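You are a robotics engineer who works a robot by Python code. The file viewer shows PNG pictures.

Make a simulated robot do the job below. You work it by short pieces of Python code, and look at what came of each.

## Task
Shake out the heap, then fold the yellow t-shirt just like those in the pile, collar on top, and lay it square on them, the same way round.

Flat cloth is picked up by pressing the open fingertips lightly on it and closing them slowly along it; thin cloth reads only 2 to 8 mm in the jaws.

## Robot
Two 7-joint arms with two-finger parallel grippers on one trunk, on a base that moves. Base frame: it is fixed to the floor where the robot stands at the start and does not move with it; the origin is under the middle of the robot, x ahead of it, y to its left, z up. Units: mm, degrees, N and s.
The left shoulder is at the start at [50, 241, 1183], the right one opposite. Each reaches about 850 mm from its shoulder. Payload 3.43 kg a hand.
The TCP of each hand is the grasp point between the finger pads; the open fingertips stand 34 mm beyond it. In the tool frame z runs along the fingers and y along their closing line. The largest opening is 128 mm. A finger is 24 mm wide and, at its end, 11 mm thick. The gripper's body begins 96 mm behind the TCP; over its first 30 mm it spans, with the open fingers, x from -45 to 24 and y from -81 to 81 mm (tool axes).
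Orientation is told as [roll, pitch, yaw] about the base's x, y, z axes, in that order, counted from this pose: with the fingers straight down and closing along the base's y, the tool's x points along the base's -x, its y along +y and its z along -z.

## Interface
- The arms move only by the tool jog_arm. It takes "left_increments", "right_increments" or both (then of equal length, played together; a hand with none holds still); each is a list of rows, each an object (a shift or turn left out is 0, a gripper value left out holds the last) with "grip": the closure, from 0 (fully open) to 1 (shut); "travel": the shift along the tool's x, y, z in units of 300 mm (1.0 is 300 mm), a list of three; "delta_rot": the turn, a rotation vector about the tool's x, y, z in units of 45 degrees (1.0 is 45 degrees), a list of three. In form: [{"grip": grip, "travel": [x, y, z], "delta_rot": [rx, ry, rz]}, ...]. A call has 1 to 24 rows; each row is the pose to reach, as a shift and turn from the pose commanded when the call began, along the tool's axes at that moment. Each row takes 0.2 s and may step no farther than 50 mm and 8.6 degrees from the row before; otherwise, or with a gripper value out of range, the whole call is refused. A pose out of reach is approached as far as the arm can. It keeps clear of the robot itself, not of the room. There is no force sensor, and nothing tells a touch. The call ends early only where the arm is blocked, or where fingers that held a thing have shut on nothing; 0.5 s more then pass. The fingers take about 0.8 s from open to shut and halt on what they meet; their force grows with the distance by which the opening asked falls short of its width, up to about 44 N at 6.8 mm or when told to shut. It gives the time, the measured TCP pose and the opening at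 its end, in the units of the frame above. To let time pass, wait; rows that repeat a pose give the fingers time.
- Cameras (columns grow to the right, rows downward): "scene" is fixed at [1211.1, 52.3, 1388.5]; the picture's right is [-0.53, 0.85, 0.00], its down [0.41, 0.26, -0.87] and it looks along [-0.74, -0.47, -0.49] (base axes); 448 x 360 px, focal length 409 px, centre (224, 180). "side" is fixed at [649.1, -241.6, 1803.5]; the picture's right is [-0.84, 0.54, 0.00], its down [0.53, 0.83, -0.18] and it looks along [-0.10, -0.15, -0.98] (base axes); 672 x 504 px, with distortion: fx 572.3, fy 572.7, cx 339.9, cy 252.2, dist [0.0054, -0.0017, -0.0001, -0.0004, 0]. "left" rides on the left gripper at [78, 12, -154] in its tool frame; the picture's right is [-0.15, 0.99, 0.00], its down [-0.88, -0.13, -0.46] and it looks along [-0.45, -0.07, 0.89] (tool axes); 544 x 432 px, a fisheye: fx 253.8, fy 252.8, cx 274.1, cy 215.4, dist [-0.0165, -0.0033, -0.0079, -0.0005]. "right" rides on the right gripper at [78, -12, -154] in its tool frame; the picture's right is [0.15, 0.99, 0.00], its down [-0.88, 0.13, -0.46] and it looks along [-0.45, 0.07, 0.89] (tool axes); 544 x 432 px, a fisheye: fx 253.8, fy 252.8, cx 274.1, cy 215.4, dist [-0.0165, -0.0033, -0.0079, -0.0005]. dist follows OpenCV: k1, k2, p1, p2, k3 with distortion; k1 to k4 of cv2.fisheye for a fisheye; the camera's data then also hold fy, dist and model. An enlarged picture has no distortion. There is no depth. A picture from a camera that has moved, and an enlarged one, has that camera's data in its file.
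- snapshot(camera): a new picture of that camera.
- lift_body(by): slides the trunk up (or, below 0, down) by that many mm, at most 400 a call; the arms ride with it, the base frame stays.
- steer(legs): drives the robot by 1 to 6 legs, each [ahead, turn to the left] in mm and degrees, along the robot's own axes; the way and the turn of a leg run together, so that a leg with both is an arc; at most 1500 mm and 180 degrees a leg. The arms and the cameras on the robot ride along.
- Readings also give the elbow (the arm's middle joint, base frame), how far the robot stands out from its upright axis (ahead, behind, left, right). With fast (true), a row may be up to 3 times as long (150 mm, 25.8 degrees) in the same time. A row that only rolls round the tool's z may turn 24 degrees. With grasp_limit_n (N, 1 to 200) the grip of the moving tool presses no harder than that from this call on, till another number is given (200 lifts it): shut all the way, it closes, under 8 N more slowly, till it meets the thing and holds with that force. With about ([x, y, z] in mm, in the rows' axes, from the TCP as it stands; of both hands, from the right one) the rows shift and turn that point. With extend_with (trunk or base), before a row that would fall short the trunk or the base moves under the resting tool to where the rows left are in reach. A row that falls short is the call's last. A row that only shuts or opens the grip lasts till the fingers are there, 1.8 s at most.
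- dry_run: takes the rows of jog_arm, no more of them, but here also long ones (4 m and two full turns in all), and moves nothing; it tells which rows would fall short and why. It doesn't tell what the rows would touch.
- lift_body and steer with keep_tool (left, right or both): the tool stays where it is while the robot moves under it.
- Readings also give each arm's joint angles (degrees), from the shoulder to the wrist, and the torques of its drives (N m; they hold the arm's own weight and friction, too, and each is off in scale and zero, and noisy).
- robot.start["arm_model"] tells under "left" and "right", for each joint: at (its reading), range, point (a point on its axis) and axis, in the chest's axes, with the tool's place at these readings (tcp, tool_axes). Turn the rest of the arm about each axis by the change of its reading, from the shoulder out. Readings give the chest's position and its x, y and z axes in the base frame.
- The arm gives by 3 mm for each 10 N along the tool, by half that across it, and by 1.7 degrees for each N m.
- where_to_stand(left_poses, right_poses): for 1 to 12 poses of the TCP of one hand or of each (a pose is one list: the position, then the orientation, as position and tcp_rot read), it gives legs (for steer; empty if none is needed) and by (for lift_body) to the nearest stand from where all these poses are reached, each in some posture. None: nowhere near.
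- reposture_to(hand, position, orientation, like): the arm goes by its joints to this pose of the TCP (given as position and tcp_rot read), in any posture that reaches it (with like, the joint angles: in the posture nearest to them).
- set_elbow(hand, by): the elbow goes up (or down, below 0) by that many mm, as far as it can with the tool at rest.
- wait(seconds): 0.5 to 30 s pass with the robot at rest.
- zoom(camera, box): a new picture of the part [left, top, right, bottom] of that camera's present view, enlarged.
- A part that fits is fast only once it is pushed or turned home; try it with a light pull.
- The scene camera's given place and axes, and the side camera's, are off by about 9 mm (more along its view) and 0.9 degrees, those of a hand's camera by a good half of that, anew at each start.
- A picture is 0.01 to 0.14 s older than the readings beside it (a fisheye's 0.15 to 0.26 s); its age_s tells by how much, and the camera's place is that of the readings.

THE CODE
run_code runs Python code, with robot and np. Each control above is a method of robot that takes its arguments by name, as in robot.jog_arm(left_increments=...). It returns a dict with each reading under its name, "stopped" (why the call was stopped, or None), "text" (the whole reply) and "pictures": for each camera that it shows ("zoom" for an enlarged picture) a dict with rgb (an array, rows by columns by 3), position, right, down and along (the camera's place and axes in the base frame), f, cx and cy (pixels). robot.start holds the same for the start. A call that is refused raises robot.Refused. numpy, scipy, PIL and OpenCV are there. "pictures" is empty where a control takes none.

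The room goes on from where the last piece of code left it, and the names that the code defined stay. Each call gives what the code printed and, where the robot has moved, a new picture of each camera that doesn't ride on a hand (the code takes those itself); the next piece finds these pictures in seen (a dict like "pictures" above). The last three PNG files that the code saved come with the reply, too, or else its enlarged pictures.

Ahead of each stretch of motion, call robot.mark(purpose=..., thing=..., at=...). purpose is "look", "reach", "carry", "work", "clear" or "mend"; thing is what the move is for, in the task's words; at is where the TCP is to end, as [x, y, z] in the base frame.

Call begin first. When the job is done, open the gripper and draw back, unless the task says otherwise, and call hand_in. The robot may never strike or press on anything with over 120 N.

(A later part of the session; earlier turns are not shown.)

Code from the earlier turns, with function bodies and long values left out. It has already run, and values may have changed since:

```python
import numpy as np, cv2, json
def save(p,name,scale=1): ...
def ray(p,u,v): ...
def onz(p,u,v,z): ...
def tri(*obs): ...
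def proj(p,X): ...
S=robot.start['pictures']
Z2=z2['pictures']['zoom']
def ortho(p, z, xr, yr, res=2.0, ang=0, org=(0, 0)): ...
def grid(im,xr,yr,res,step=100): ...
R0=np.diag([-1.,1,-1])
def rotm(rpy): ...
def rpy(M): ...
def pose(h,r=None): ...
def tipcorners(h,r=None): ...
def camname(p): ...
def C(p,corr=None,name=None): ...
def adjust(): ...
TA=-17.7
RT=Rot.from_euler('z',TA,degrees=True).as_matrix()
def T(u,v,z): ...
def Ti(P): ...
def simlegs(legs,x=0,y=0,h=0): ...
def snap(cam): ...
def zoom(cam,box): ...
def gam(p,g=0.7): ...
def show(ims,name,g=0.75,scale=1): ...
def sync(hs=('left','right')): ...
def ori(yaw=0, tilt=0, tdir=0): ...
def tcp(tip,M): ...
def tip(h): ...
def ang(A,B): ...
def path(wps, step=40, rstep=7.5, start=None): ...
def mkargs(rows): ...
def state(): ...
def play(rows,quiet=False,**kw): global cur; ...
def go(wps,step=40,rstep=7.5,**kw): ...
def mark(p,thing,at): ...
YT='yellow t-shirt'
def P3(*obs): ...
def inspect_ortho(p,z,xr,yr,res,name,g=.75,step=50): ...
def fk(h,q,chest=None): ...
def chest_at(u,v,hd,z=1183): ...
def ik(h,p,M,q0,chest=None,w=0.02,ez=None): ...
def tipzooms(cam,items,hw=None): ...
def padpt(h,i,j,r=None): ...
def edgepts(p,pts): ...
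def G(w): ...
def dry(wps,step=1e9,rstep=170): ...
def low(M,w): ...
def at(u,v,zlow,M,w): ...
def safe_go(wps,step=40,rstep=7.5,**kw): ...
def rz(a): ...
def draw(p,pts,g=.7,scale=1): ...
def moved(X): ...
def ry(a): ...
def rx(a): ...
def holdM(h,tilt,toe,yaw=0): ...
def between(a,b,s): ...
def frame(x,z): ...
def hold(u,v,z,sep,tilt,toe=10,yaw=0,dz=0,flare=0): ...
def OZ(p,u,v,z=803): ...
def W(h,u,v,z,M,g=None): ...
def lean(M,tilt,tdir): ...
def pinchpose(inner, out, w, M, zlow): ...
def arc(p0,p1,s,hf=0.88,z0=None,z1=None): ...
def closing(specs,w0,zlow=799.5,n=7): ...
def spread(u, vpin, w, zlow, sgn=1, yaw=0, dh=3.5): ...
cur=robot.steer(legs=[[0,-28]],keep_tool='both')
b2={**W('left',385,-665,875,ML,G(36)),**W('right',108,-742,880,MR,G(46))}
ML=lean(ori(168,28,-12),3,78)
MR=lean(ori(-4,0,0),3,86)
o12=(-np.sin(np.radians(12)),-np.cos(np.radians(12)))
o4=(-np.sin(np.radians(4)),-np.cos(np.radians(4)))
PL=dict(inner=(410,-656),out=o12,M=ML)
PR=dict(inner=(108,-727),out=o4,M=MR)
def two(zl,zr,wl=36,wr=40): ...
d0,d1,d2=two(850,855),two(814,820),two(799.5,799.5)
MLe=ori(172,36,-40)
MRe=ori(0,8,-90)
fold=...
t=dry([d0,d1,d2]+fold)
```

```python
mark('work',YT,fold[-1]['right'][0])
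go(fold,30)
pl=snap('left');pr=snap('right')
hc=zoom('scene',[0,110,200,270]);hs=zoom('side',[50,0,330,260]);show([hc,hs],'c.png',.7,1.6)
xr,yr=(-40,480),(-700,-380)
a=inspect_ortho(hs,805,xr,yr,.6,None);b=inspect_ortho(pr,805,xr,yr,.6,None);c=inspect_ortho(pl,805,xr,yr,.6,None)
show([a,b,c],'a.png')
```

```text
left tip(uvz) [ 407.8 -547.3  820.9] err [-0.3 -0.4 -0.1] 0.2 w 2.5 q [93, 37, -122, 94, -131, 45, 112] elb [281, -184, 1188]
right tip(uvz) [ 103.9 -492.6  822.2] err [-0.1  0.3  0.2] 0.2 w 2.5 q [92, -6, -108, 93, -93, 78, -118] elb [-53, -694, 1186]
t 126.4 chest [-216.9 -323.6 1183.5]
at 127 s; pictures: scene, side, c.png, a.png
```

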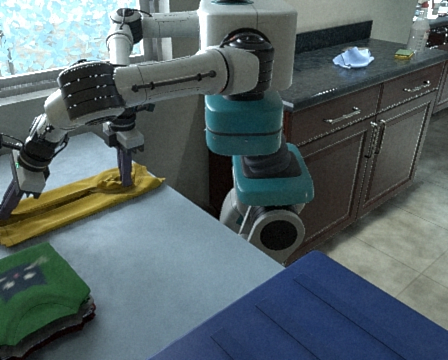

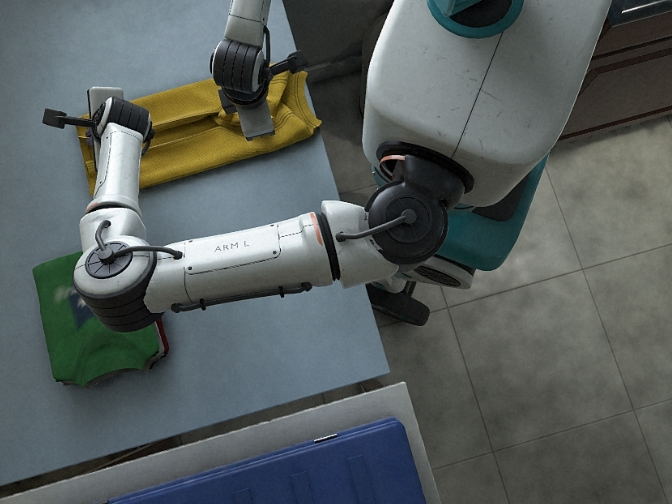

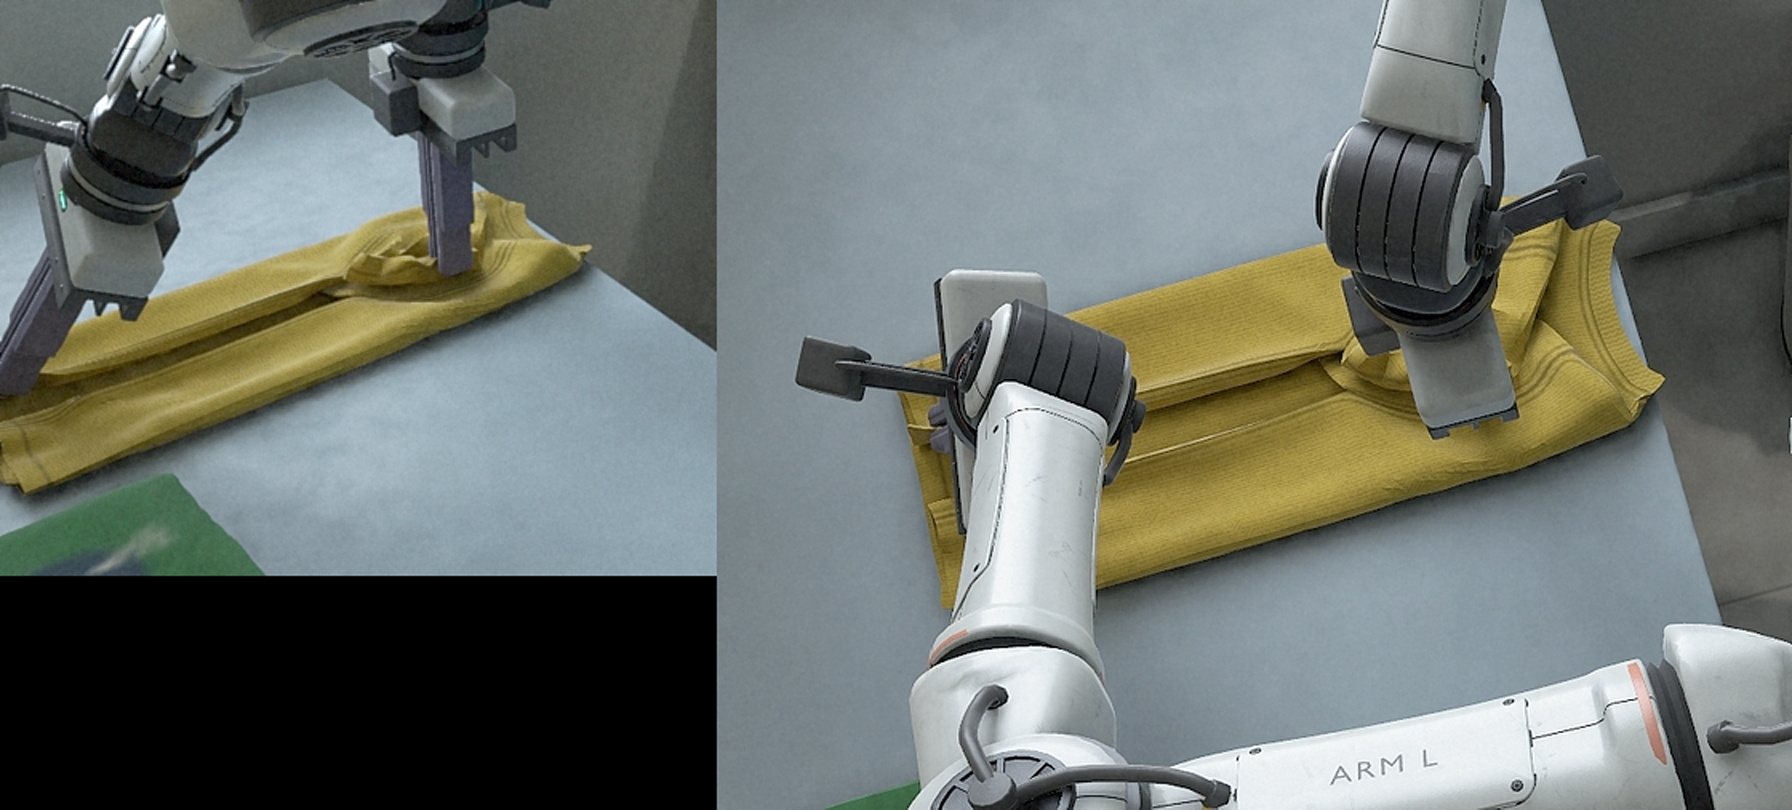

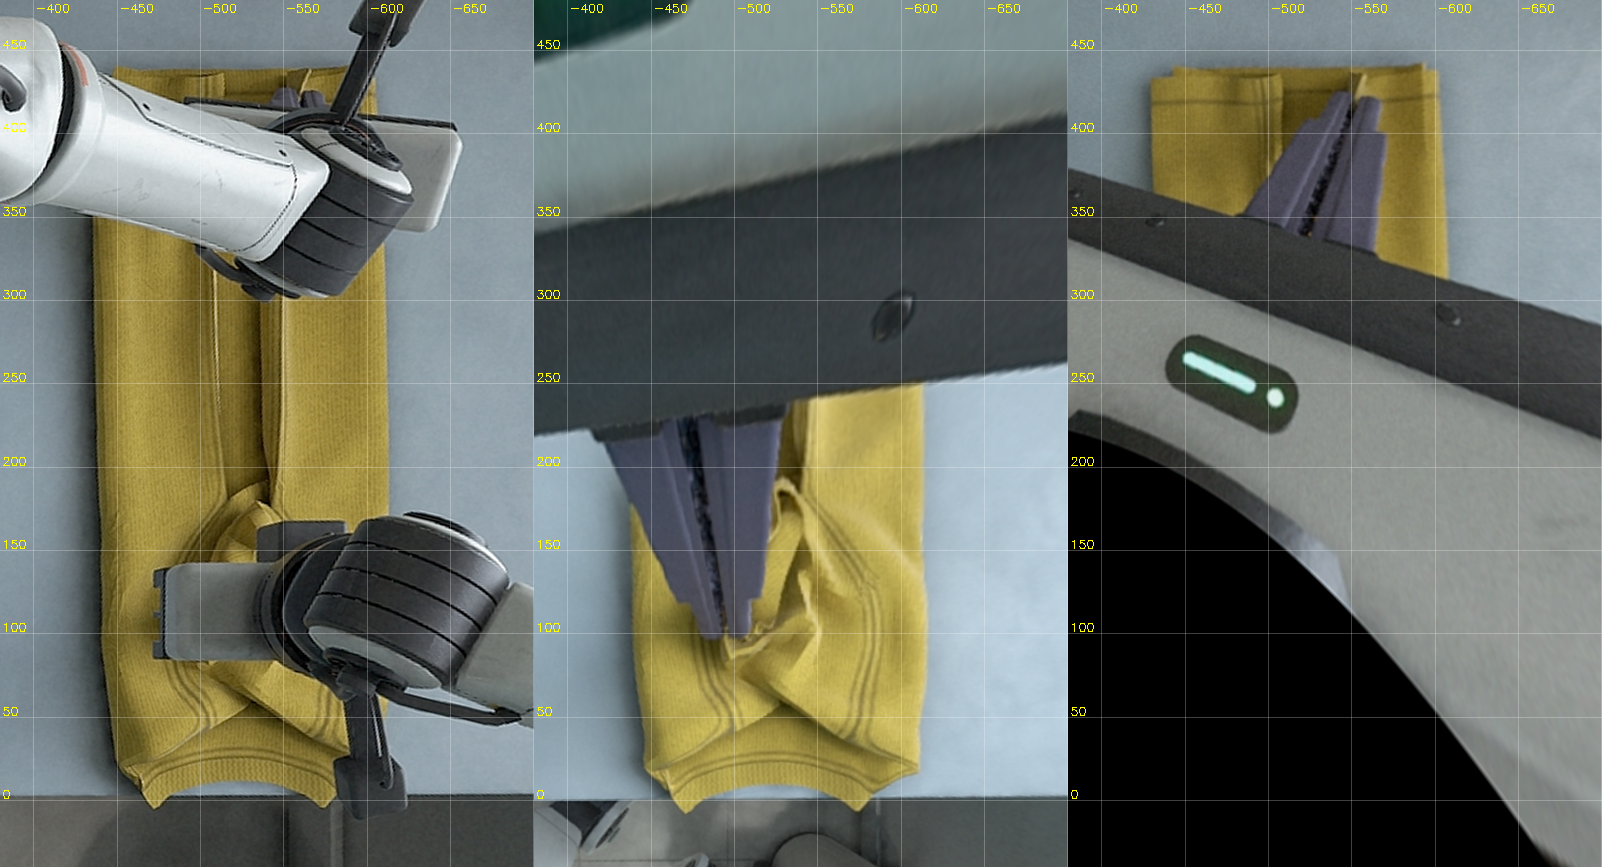

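```python
r1={**W('left',408,-540,819,MLe,G(18)),**W('right',104,-484,822,MRe,G(20))}
r2={**W('left',408,-522,821,MLe,G(20)),**W('right',104,-468,824,MRe,G(20))}
r3={**W('left',400,-500,880,ori(172,34,-30),G(30)),**W('right',106,-490,865,ori(0,8,90),G(10))}
t=dry([r1,r2,r3])
if 'every row' in t:
    mark('clear',YT,r3['right'][0])
    go([dict(r1,n=2),r1,dict(r2,step=10),dict(r3,step=25)],30)
    a=zoom('side',[190,50,290,135]);b=zoom('scene',[70,150,150,210]);c=zoom('right',[220,90,380,250]);show([a,b,c],'a.png',.8,1.15)
    pl=snap('left');show([inspect_ortho(c,815,(0,200),(-630,-430),.3,None,step=20),inspect_ortho(pl,810,(280,480),(-630,-410),.3,None,step=20)],'b.png')
```

```text
every row is in reach
left tip(uvz) [ 399.7 -499.8  879.8] err [-0.4  0.2 -0.3] 0.3 w 30.4 q [104, 43, -123, 105, -124, 56, 108] elb [278, -152, 1230]
right tip(uvz) [ 105.8 -490.1  865.9] err [-0.3 -0.3  0.8] 0.4 w 10.4 q [91, 7, -100, 97, -85, 74, -129] elb [-93, -751, 1183]
t 128.7 chest [-216.6 -323.4 1182. ]
at 129 s; pictures: scene, side, a.png, b.png
```

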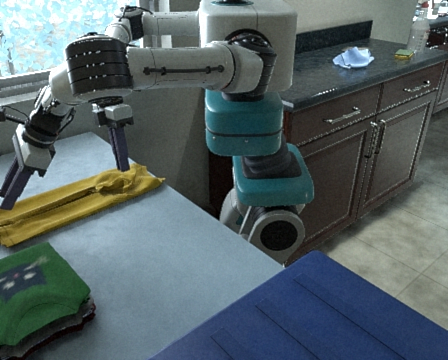

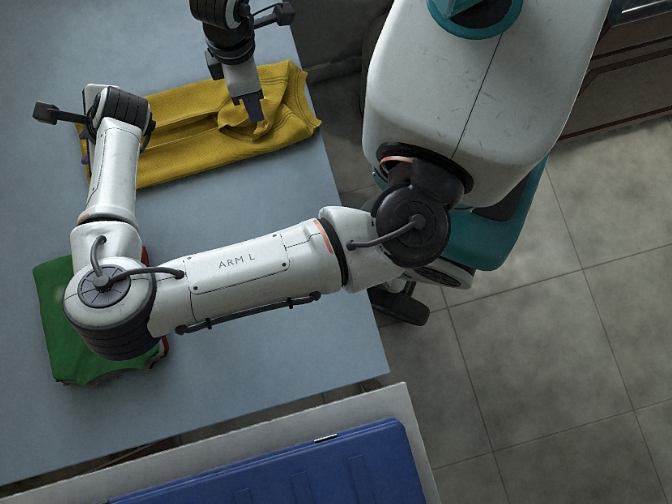

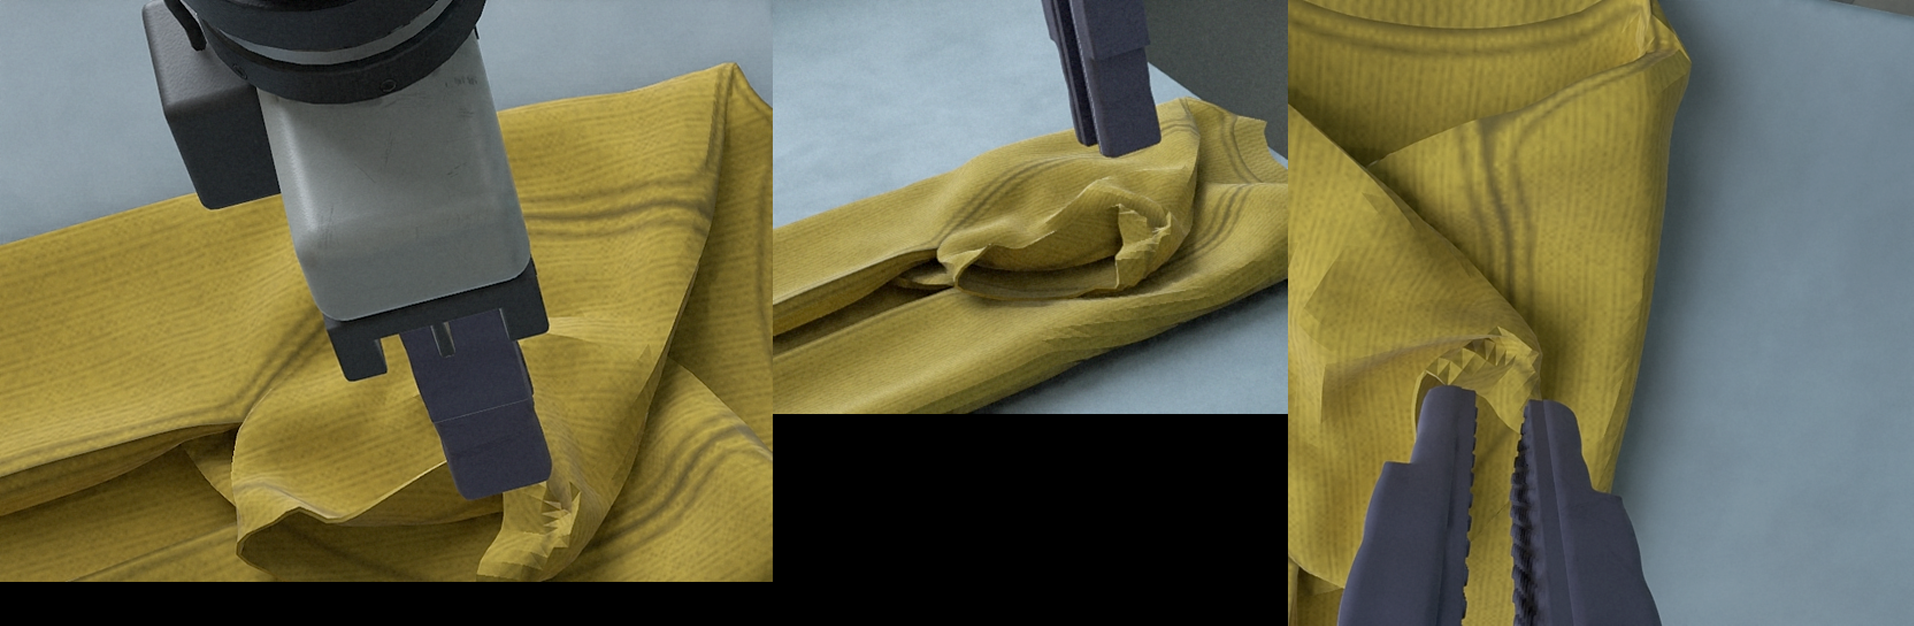

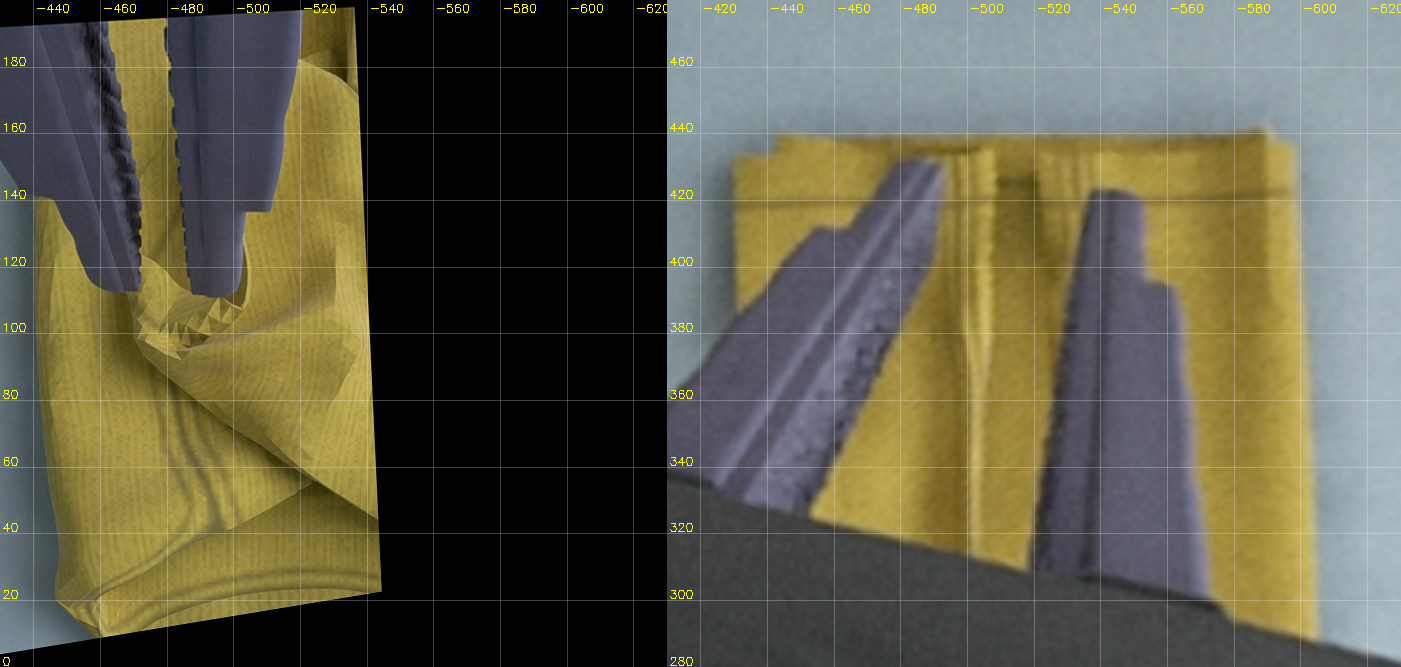

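```python
s0={'right':spread(116,-550,8,850,-1)};s1={'right':spread(116,-550,8,820,-1)};s2={'right':spread(116,-550,8,806.5,-1)}
sw=[{'right':spread(116,-550,w,806.5,-1)} for w in (15,23,31,39,47,55,63,71,79,87,95,95)]
s3={'right':spread(116,-548,95,875,-1)}
t=dry([s0,s1,s2,sw[-1],s3])
if 'every row' in t:
    mark('work',YT,s2['right'][0])
    go([dict(s0,n=3),dict(s1,step=16),dict(s2,step=7)]+sw,30)
    mark('clear',YT,s3['right'][0])
    go([s3],25)
    a=zoom('side',[150,50,330,190]);b=zoom('scene',[0,140,180,260]);c=zoom('right',[170,70,400,260]);show([a,b,c],'a.png',.8,1.15)
```

```text
every row is in reach
left tip(uvz) [ 399.5 -500.   879.8] err [-0.6  0.1 -0.3] 0.3 w 30.4 q [104, 43, -123, 105, -124, 56, 108] elb [278, -152, 1230]
right tip(uvz) [ 116.1 -503.   809.2] err [ 0.1 -0.4  0.8] 0.2 w 94.8 q [86, 2, -105, 91, -93, 74, -128] elb [-76, -728, 1158]
t 133.0 chest [-216.9 -323.5 1182. ]
left tip(uvz) [ 399.5 -500.1  879.5] err [-0.6  0.  -0.6] 0.2 w 30.4 q [104, 42, -124, 105, -124, 56, 108] elb [278, -153, 1233]
right tip(uvz) [ 115.4 -500.9  877.1] err [-0.6 -0.4  0.2] 0.1 w 95.0 q [92, 3, -100, 94, -87, 79, -127] elb [-79, -734, 1197]
t 134.3 chest [-216.8 -323.5 1187.1]
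at 134 s; pictures: scene, side, a.png
```

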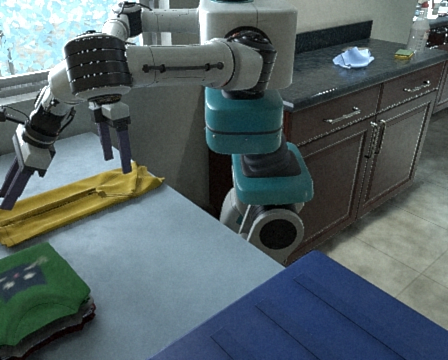

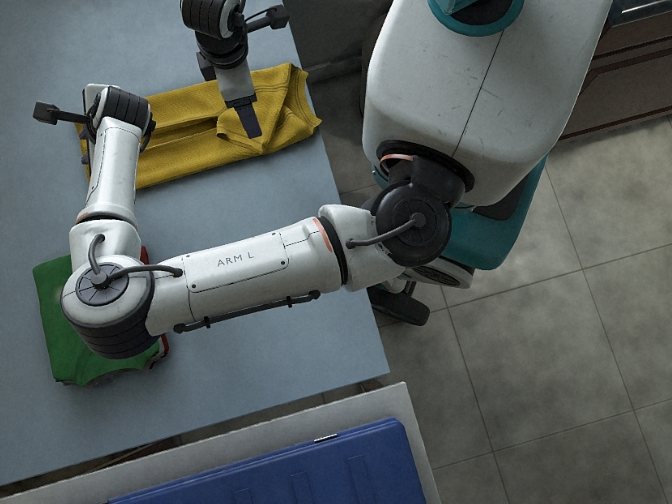

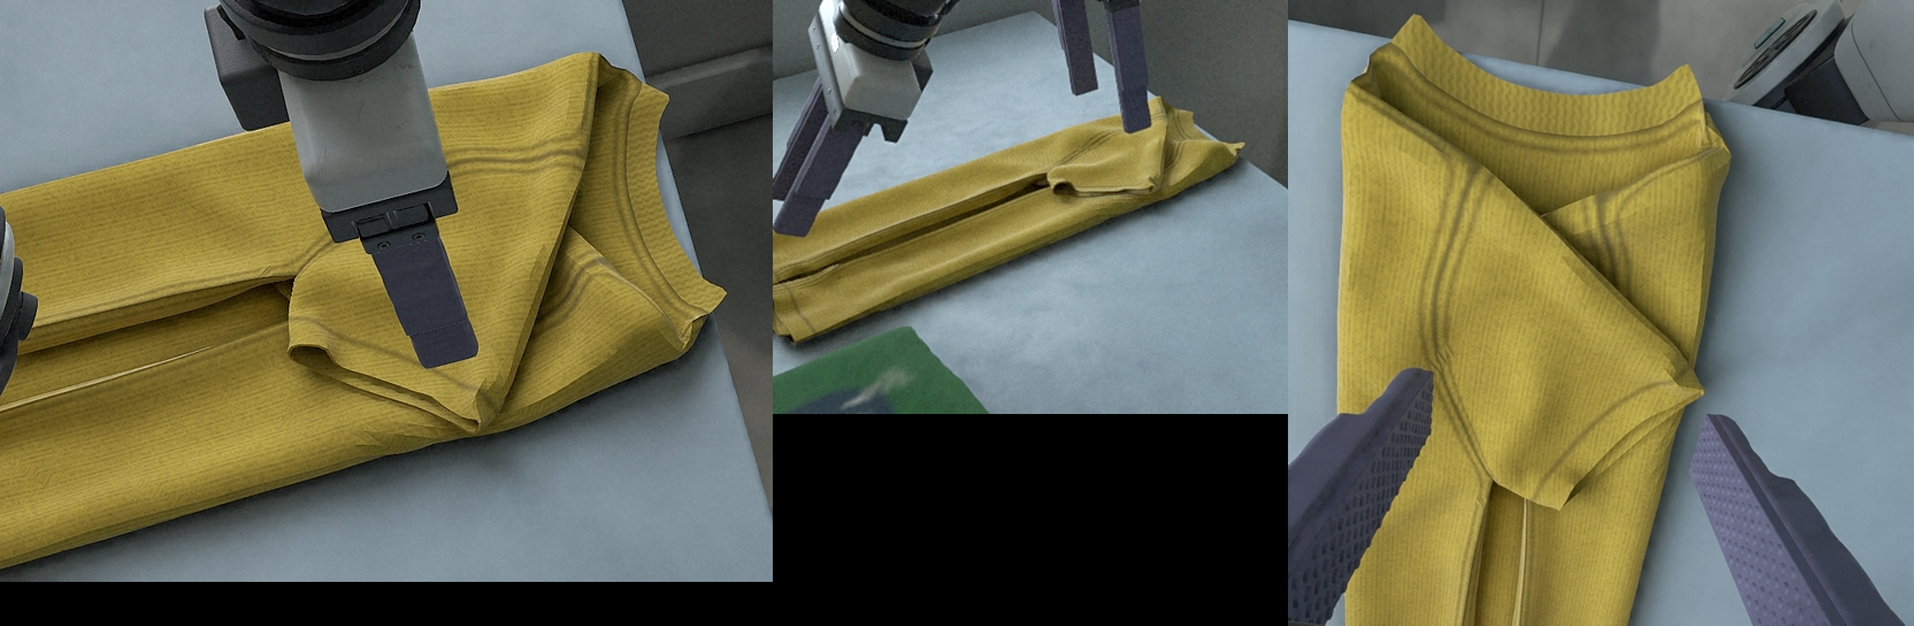

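```python
zs1,zs2,zs3=a,b,c
k=1.15
for n,o in {'cufftip':[(a,481/k,430/k),(c,(1704-1288)/k,391/k)],'shR':[(a,597/k,54/k),(c,(1347-1288)/k,92/k)],'shL':[(a,685/k,352/k),(c,(1730-1288)/k,157/k)],'neckR':[(a,668/k,96/k),(c,(1416-1288)/k,15/k)],'neckL':[(a,726/k,293/k),(c,(1688-1288)/k,65/k)],'cuffbot':[(a,289/k,352/k),(c,(1560-1288)/k,509/k)]}.items(): print(n,*P3(*o))
pl=snap('left');zl_=zoom('left',[170,110,400,290])
show([inspect_ortho(c,810,(-20,260),(-640,-410),.35,None,step=20),inspect_ortho(a,810,(-20,260),(-640,-410),.35,None,step=20)],'a.png')
show([inspect_ortho(zl_,808,(300,470),(-630,-410),.3,None,step=20),inspect_ortho(Z2,850,(330,570),(-360,-90),.35,None,step=20)],'b.png')
```

```text
cufftip [ 115.  -434.8  819.7] [0.5 0.5]
shR [  22.3 -593.8  819.9] [0.6 0.6]
shL [  20.1 -448.6  812.8] [0.3 0.3]
neckR [  -5.3 -573.1  805.8] [0.4 0.4]
neckL [  -5.8 -472.   809.6] [0.6 0.6]
cuffbot [ 187.4 -491.6  821.1] [1. 1.]
at 134 s; pictures: a.png, b.png
```

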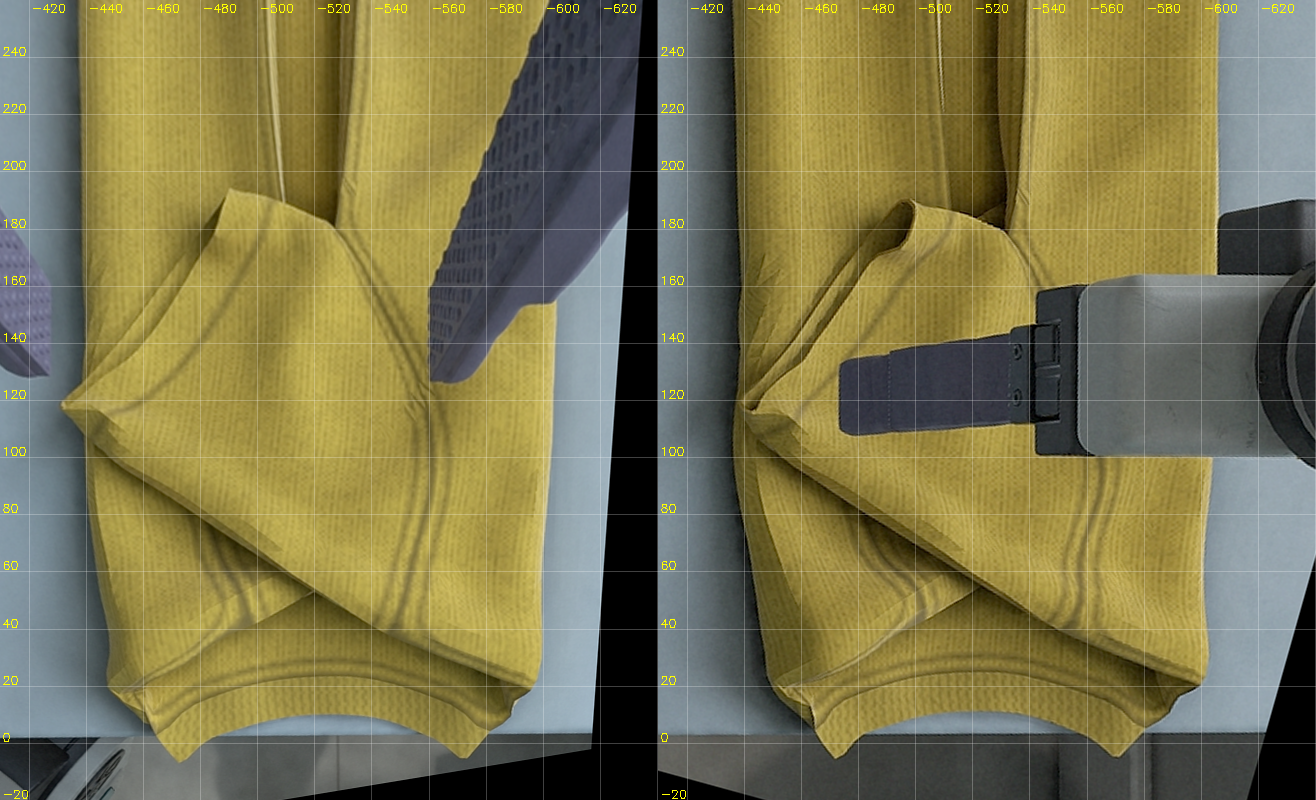

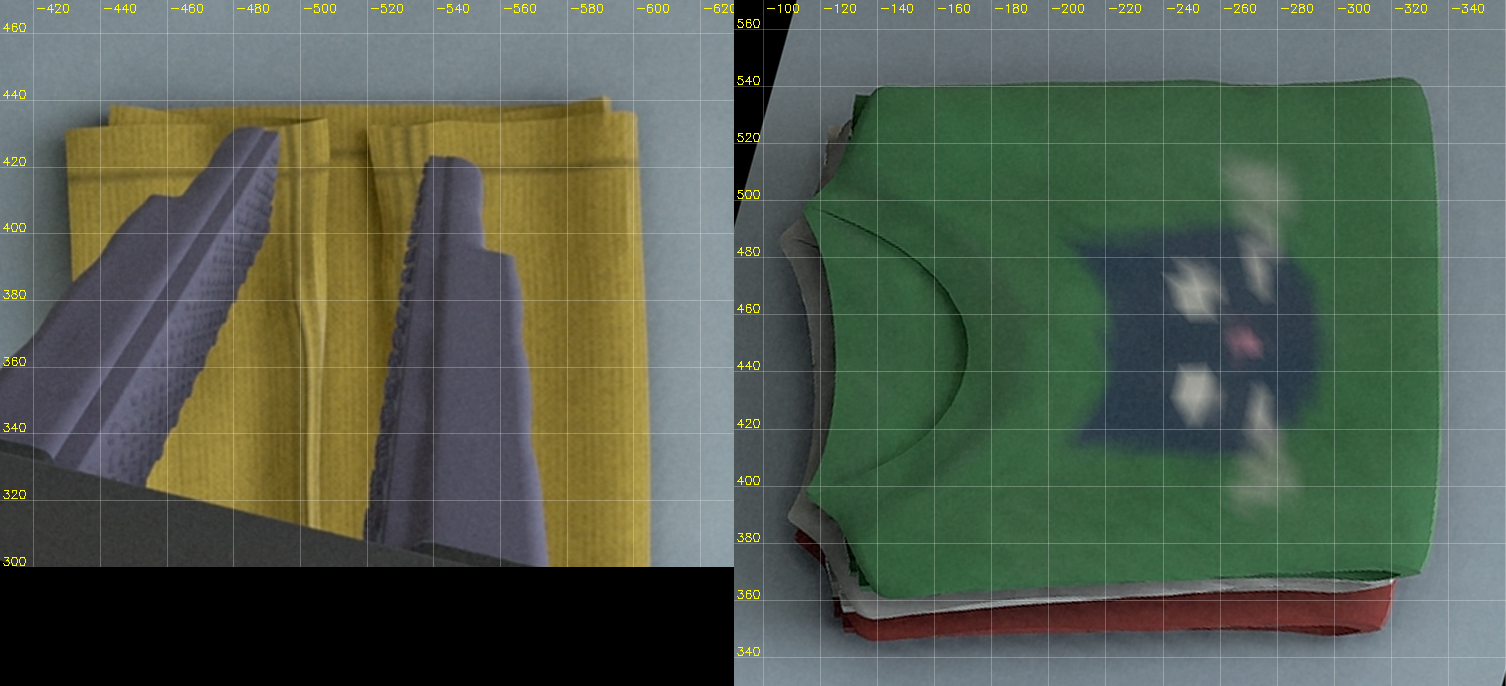

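```python
a=zoom('scene',[190,110,330,270]);b=zoom('side',[330,130,580,340]);pr=snap('right');show([a,b,pr],'a.png',.7,1.15)
cp=np.array(cur['chest position']);cR=np.array(cur['chest axes']).T
def inrobot(X): return (np.array(X)-[cp[0],cp[1],0])@cR
for z in (760,800,840):
    print(z,[inrobot(onz(C(seen['scene']),u,v,z)).round().tolist() for u,v in ((233,178),(240,200),(312,198),(222,210))])
print(cur['stands out'])
```

```text
760 [[57.0, -65.0, 760.0], [45.0, 61.0, 760.0], [-161.0, 58.0, 760.0], [98.0, 109.0, 760.0]]
800 [[62.0, 5.0, 800.0], [50.0, 123.0, 800.0], [-143.0, 120.0, 800.0], [99.0, 168.0, 800.0]]
840 [[66.0, 75.0, 840.0], [56.0, 185.0, 840.0], [-124.0, 183.0, 840.0], [101.0, 227.0, 840.0]]
[610.0, 280.0, 510.0, 300.0]
at 134 s; pictures: a.png
```

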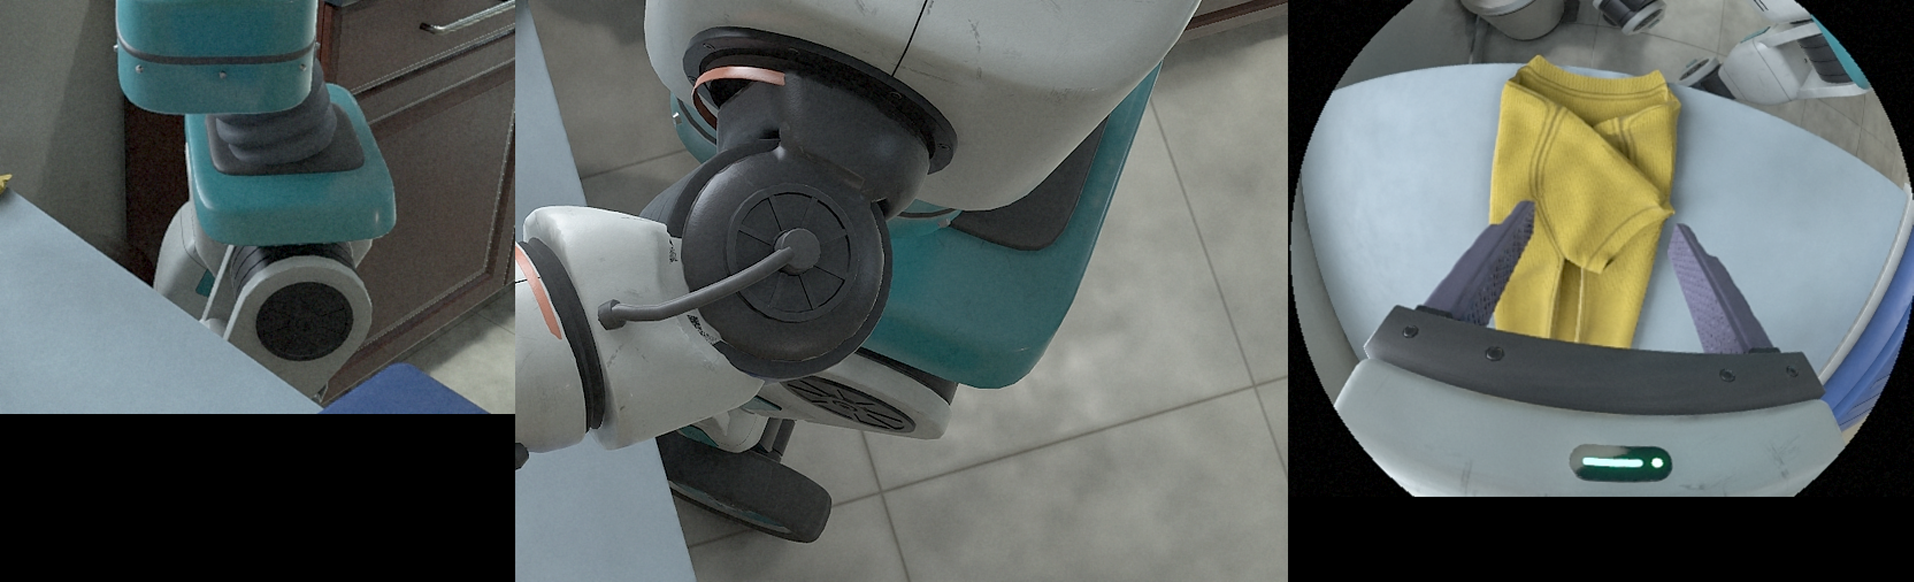

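```python
print('table right corner',OZ(pr,(1307-1288)/1.15,92/1.15,799),OZ(C(S['scene']),91,132,799),OZ(C(S['scene']),0,156,799))
def gM(h,fw,toe,yaw=0,camout=False):
    s=1 if h=='right' else -1
    return RT@rz(yaw)@ry(-fw)@rx(s*toe)@rz(-90*s+(180 if camout else 0))@R0
def segd(a,b,c,d):
    t=np.linspace(0,1,15)[:,None];P=a+(b-a)*t;Q=c+(d-c)*t
    return np.linalg.norm(P[:,None]-Q[None],axis=2).min()
def caps(h,q,ch):
    P,M,pts=fk(h,q,ch)
    L_=lambda x,y,z:P+M@np.array([x,y,z])
    return [(pts[1],pts[3],58),(pts[3],pts[5],46),(pts[5],L_(0,0,-140),46),(L_(-10,-55,-120),L_(-10,55,-120),42),(L_(78,0,-154),L_(70,0,-170),28),(L_(0,0,-96),L_(0,0,22),18)]
def clear(ql,qr,ch):
    A,B=caps('left',ql,ch),caps('right',qr,ch)
    return min((segd(a[0],a[1],b[0],b[1])-a[2]-b[2],i,j) for i,a in enumerate(A) for j,b in enumerate(B))
QL0=np.array([95,10,-112,80,-110,60,20.]);QR0=np.array([95,30,-105,80,-90,70,-50.])
def test(ch,L_,R_,ql=QL0,qr=QR0):
    ql,el,_=ik('left',tcp(T(*L_[0]),L_[1]),L_[1],ql,ch,ez=1200);qr,er,eb=ik('right',tcp(T(*R_[0]),R_[1]),R_[1],qr,ch,ez=1200)
    return 'L',ql.round().astype(int).tolist(),round(el),'R',qr.round().astype(int).tolist(),round(er),'elbv',round(eb[1]),'clr',np.round(clear(ql,qr,ch)).tolist()
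for u,v,hd in ((-160,-325,-5),(-150,-325,-5),(-150,-325,0)):
    ch=chest_at(u,v,hd);print(u,v,hd)
    print(' far',*test(ch,((426,-447,808),gM('left',-3,32)),((426,-585,803),gM('right',-4,5))))
    print(' near',*test(ch,((30,-455,808),gM('left',5,22)),((30,-593,805),gM('right',5,2))))
for u,v,hd in ((-205,-325,30),(-205,-325,40),(-205,-325,50)):
    ch=chest_at(u,v,hd);print(u,v,hd)
    for fw,tl,tr in ((0,33,-20),(15,35,-25),(25,40,-30)):
        print('  place',fw,tl,tr,*test(ch,((382,-155,880),gM('left',-fw,tl,90)),((520,-155,880),gM('right',-fw,tr,90))))
```

```text
table right corner [ -12.2 -933.9  799. ] [   5.8 -941.8  799. ] [ 311.6 -946.3  799. ]
-160 -325 -5
 far L [89, -3, -136, 40, -16, 49, -72] 0 R [92, 13, -134, 39, -46, 69, -80] 0 elbv -652 clr [55.0, 4.0, 4.0]
 near L [95, -8, -120, 127, -130, 56, 65] 0 R [101, 70, -137, 142, -115, 62, -21] 44 elbv -866 clr [39.0, 4.0, 4.0]
-150 -325 -5
 far L [90, -1, -134, 45, -20, 46, -69] 0 R [93, 16, -131, 45, -51, 68, -77] 0 elbv -668 clr [55.0, 4.0, 4.0]
 near L [95, -10, -120, 128, -131, 57, 67] 0 R [101, 71, -139, 142, -114, 62, -22] 50 elbv -868 clr [45.0, 4.0, 4.0]
-150 -325 0
 far L [87, -12, -138, 31, -13, 54, -73] 0 R [94, 27, -126, 56, -59, 67, -71] 0 elbv -694 clr [55.0, 4.0, 4.0]
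 near L [95, -12, -119, 125, -129, 55, 62] 0 R [99, 82, -137, 142, -114, 63, -28] 62 elbv -872 clr [59.0, 4.0, 4.0]
-205 -325 30
  place 0 33 -20 L [94, -6, -111, 68, -106, 49, 56] 0 R [94, 10, -118, 38, -83, 66, -119] 0 elbv -385 clr [-5.0, 4.0, 4.0]
  place 15 35 -25 L [94, 2, -114, 72, -97, 34, 54] 0 R [86, -9, -121, 10, -90, 75, -130] 3 elbv -303 clr [-10.0, 4.0, 1.0]
  place 25 40 -30 L [94, 6, -119, 76, -99, 19, 63] 0 R [83, -13, -119, 8, -103, 78, -129] 12 elbv -287 clr [-17.0, 4.0, 1.0]
-205 -325 40
  place 0 33 -20 L [93, -21, -113, 53, -95, 46, 43] 0 R [95, 32, -111, 60, -97, 69, -108] 0 elbv -415 clr [-5.0, 4.0, 4.0]
  place 15 35 -25 L [94, -14, -117, 57, -77, 32, 36] 0 R [95, 18, -119, 49, -97, 77, -110] 0 elbv -347 clr [-2.0, 4.0, 4.0]
  place 25 40 -30 L [94, -10, -121, 62, -68, 18, 33] 0 R [94, 8, -132, 41, -93, 79, -112] 0 elbv -303 clr [-5.0, 4.0, 1.0]
-205 -325 50
  place 0 33 -20 L [76, -21, -90, 57, -121, 52, 34] 38 R [97, 51, -110, 75, -102, 72, -102] 0 elbv -428 clr [34.0, 4.0, 4.0]
  place 15 35 -25 L [77, -21, -91, 49, -102, 45, 26] 18 R [96, 39, -115, 67, -105, 82, -102] 0 elbv -365 clr [14.0, 4.0, 4.0]
  place 25 40 -30 L [80, -21, -101, 45, -79, 33, 18] 1 R [96, 31, -122, 62, -106, 85, -102] 0 elbv -323 clr [-0.0, 4.0, 1.0]
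at 134 s; pictures: none, as the robot has not moved
```

```python
for u,v,hd in ((-180,-325,-4),(-170,-325,-6),(-185,-325,-2)):
    ch=chest_at(u,v,hd,1150);print(u,v,hd)
    print(' far',*test(ch,((424,-447,808),gM('left',0,36)),((424,-585,803),gM('right',0,4))))
    print(' near',*test(ch,((35,-455,812),gM('left',12,25)),((35,-593,808),gM('right',12,8))))
    print(' near0',*test(ch,((35,-455,812),gM('left',12,25)),((35,-593,808),gM('right',12,-5))))
for u,v,hd in ((-200,-330,32),(-200,-330,38),(-200,-330,44)):
    ch=chest_at(u,v,hd,1150);print(u,v,hd)
    for fl,fr,tl,tr in ((35,0,25,-15),(35,10,30,-20),(30,10,40,-18),(40,15,35,-22),(20,0,40,-12)):
        print('  place',fl,fr,tl,tr,*test(ch,((382,-160,880),gM('left',-fl,tl,90)),((520,-160,880),gM('right',-fr,tr,90))))
```

```text
-180 -325 -4
 far L [93, -4, -142, 40, -3, 48, -79] 0 R [99, 15, -138, 46, -45, 65, -77] 0 elbv -658 clr [65.0, 4.0, 4.0]
 near L [101, -8, -117, 131, -133, 59, 67] 0 R [65, 90, -91, 142, -105, 61, -44] 55 elbv -880 clr [85.0, 4.0, 4.0]
 near0 L [101, -8, -117, 131, -133, 59, 67] 0 R [108, 55, -135, 142, -109, 70, -5] 67 elbv -828 clr [45.0, 4.0, 4.0]
-170 -325 -6
 far L [96, 2, -138, 50, -9, 42, -76] 0 R [99, 13, -137, 47, -46, 65, -77] 0 elbv -661 clr [65.0, 4.0, 4.0]
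 near L [101, -9, -117, 133, -134, 62, 71] 0 R [95, 88, -121, 142, -105, 61, -44] 56 elbv -881 clr [85.0, 4.0, 4.0]
 near0 L [101, -9, -117, 133, -134, 62, 71] 0 R [107, 53, -134, 142, -109, 70, -5] 68 elbv -827 clr [46.0, 4.0, 4.0]
-185 -325 -2
 far L [90, -9, -143, 31, -2, 53, -80] 0 R [99, 18, -137, 48, -47, 65, -77] 0 elbv -662 clr [65.0, 4.0, 4.0]
 near L [101, -8, -117, 130, -132, 58, 64] 0 R [29, 94, -56, 142, -104, 58, -44] 57 elbv -878 clr [87.0, 4.0, 4.0]
 near0 L [101, -8, -117, 130, -132, 58, 64] 0 R [109, 58, -136, 142, -109, 70, -6] 69 elbv -828 clr [47.0, 3.0, 4.0]
-200 -330 32
  place 35 0 25 -15 L [98, -3, -125, 53, -22, 39, -1] 0 R [99, 10, -126, 36, -69, 70, -126] 0 elbv -380 clr [26.0, 3.0, 4.0]
  place 35 10 30 -20 L [99, 1, -123, 62, -29, 29, 4] 0 R [97, 1, -134, 27, -69, 74, -126] 0 elbv -336 clr [17.0, 3.0, 4.0]
  place 30 10 40 -18 L [100, 4, -123, 76, -75, 14, 47] 0 R [94, -2, -132, 18, -68, 77, -131] 1 elbv -324 clr [41.0, 4.0, 4.0]
  place 40 15 35 -22 L [98, 5, -124, 68, -20, 20, -3] 0 R [93, -5, -135, 17, -72, 78, -129] 1 elbv -312 clr [22.0, 3.0, 4.0]
  place 20 0 40 -12 L [100, 2, -119, 78, -98, 24, 64] 0 R [97, 7, -129, 26, -61, 73, -133] 0 elbv -362 clr [52.0, 4.0, 4.0]
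-200 -330 38
  place 35 0 25 -15 L [96, -15, -130, 39, -11, 45, -8] 0 R [101, 25, -119, 51, -80, 71, -117] 0 elbv -404 clr [26.0, 3.0, 4.0]
  place 35 10 30 -20 L [98, -10, -126, 51, -17, 34, -5] 0 R [101, 17, -125, 46, -83, 75, -115] 0 elbv -363 clr [17.0, 3.0, 4.0]
  place 30 10 40 -18 L [99, -5, -123, 68, -53, 15, 26] 0 R [100, 15, -126, 42, -79, 76, -119] 0 elbv -355 clr [41.0, 4.0, 4.0]
  place 40 15 35 -22 L [97, -6, -127, 58, -8, 25, -13] 0 R [100, 11, -130, 42, -81, 77, -117] 0 elbv -339 clr [23.0, 3.0, 4.0]
  place 20 0 40 -12 L [100, -7, -121, 70, -83, 22, 50] 0 R [101, 23, -121, 45, -74, 72, -122] 0 elbv -393 clr [52.0, 4.0, 4.0]
-200 -330 44
  place 35 0 25 -15 L [83, -21, -95, 27, -55, 56, -1] 7 R [103, 37, -117, 62, -86, 72, -112] 0 elbv -418 clr [32.0, 3.0, 4.0]
  place 35 10 30 -20 L [95, -21, -130, 37, -10, 41, -10] 0 R [102, 30, -120, 58, -91, 78, -109] 0 elbv -378 clr [17.0, 3.0, 4.0]
  place 30 10 40 -18 L [98, -14, -124, 59, -35, 18, 9] 0 R [102, 29, -121, 55, -88, 78, -112] 0 elbv -373 clr [41.0, 4.0, 4.0]
  place 40 15 35 -22 L [96, -17, -131, 46, 3, 32, -19] 0 R [102, 25, -123, 55, -91, 80, -110] 0 elbv -356 clr [23.0, 3.0, 4.0]
  place 20 0 40 -12 L [100, -16, -122, 61, -66, 22, 34] 0 R [102, 36, -118, 57, -81, 73, -116] 0 elbv -410 clr [52.0, 4.0, 4.0]
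at 134 s; pictures: none, as the robot has not moved
```

```python
M=ori(0,0,0)
def sp(w,z): return {'right':(at(54,-522,z,M,w),M,G(w))}
wps=[dict(sp(88,845),n=2),dict(sp(88,818),step=15),dict(sp(88,803.5),step=7),sp(88,803.5)]+[sp(w,803.5) for w in (95,102,109,116,124)]
t=dry([sp(88,845),sp(88,803.5),sp(124,875)])
if 'every row' in t:
    mark('work',YT,wps[-1]['right'][0])
    go(wps,30)
    c=zoom('right',[140,60,420,260]);a=zoom('side',[150,50,330,190])
    show([inspect_ortho(c,810,(-20,200),(-640,-410),.35,None,step=20),inspect_ortho(a,810,(-20,200),(-640,-410),.35,None,step=20)],'a.png')
```

```text
every row is in reach
left tip(uvz) [ 399.4 -500.1  879.8] err [-0.7 -0.  -0.3] 0.3 w 30.4 q [104, 42, -124, 105, -124, 56, 108] elb [278, -153, 1233]
right tip(uvz) [  54.9 -522.3  805.2] err [ 0.7 -0.2  1.7] 0.3 w 123.3 q [87, 10, -108, 107, -99, 73, -119] elb [-104, -762, 1166]
t 137.4 chest [-216.9 -323.6 1187. ]
at 138 s; pictures: scene, side, a.png
```

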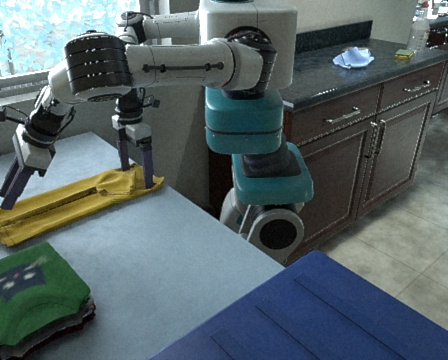

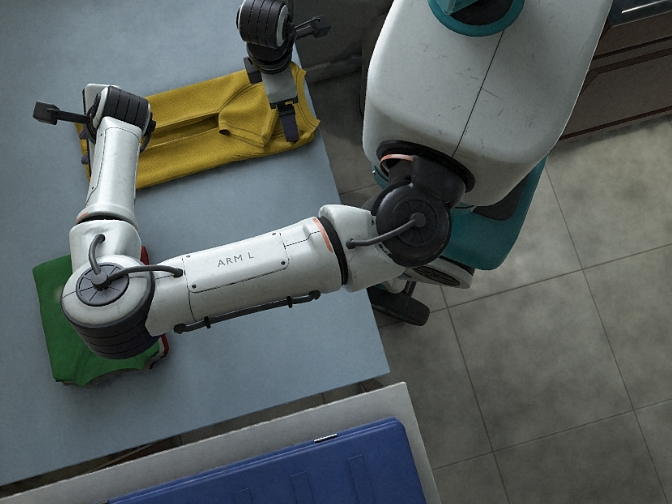

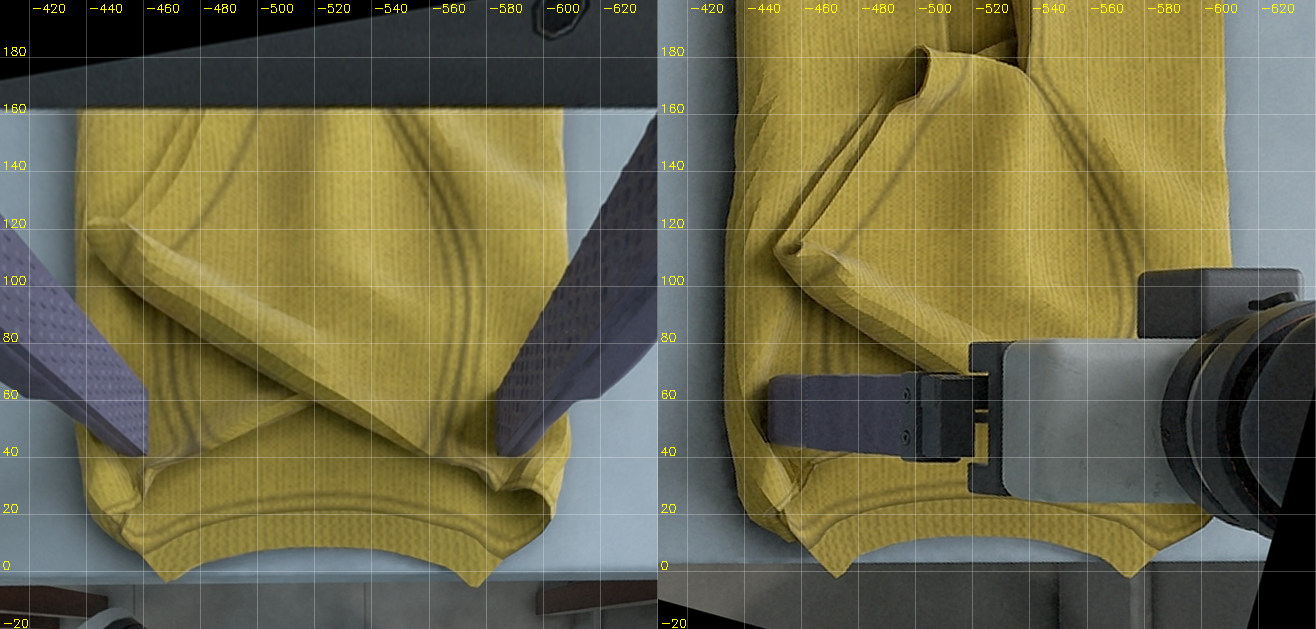

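```python
w1=sp(124,850)
w2={**W('left',400,-447,885,gM('left',5,36),G(40)),**W('right',235,-590,900,gM('right',0,4),G(40))}
mark('reach',YT,T(424,-585,900))
if safe_go([dict(w1,step=24),w2],35):
    cur=robot.steer(legs=[[0,32],[64,0]],keep_tool='both')
    print(cur['stopped'],Ti(list(cur['robot x, y, heading'][:2])+[0]),cur['robot x, y, heading'][2]-TA);state();sync()
```

```text
left tip(uvz) [ 399.2 -447.6  885.3] err [-0.8 -0.5  0.2] 0.3 w 39.3 q [98, 66, -115, 97, -74, 37, -33] elb [252, -32, 1195]
right tip(uvz) [ 234.5 -589.9  899.9] err [-0.5  0.  -0.1] 0.3 w 39.5 q [93, -6, -98, 53, -79, 83, -70] elb [-53, -694, 1195]
t 141.5 chest [-216.8 -323.6 1183.9]
None [-152.2 -328.7    0. ] -6.0
left tip(uvz) [ 399.8 -447.9  884.7] err [-0.1 -0.9 -0.3] 0.1 w 39.3 q [91, 19, -107, 76, -66, 41, -41] elb [228, -44, 1184]
right tip(uvz) [ 235.  -591.1  899.8] err [-0.  -1.1 -0.2] 0.1 w 39.5 q [100, 54, -105, 114, -85, 78, -37] elb [40, -834, 1213]
t 148.3 chest [-152.9 -330.2 1183.3]
at 148 s; pictures: scene, side
```

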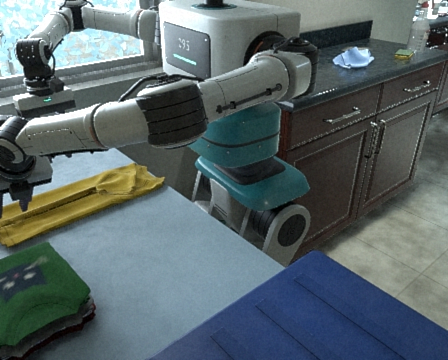

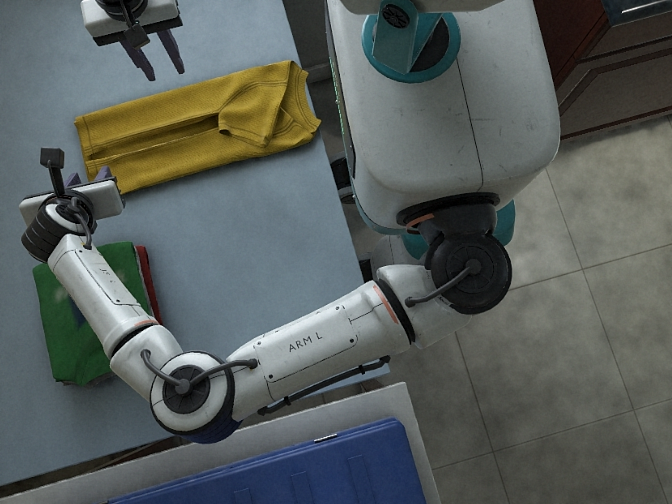

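```python
hs=zoom('side',[60,40,330,220]);zl_=zoom('left',[150,90,400,280])
show([inspect_ortho(hs,809,(-30,470),(-650,-400),.5,None,step=20),inspect_ortho(zl_,809,(330,470),(-630,-410),.25,None,step=10)],'a.png')
def pM(h,back,toe): return lean(gM(h,0,toe),back,180)
for bl,tl,br in ((6,30,6),(6,34,5),(4,36,3)):
    PL=dict(inner=(407,-448),out=(1,0),M=pM('left',bl,tl));PR=dict(inner=(410,-583),out=(1,0),M=pM('right',br,4))
    d0,d2=two(850,850,38,38),two(800,800,38,38)
    print(bl,tl,br,[ (ik(h,*d2[h][:2],np.array(cur[h+'_joint angles']))[0].round().tolist()) for h in d2]);dry([d0,d2])
```

```text
6 30 6 [[79.0, 3.0, -101.0, 39.0, -58.0, 60.0, -57.0], [82.0, 13.0, -100.0, 33.0, -79.0, 82.0, -76.0]]
every row is in reach
6 34 5 [[78.0, 6.0, -99.0, 41.0, -57.0, 58.0, -60.0], [82.0, 14.0, -100.0, 37.0, -79.0, 80.0, -75.0]]
every row is in reach
4 36 3 [[78.0, 9.0, -99.0, 47.0, -57.0, 54.0, -59.0], [83.0, 17.0, -101.0, 43.0, -80.0, 78.0, -72.0]]
every row is in reach
at 148 s; pictures: scene, side, a.png
```

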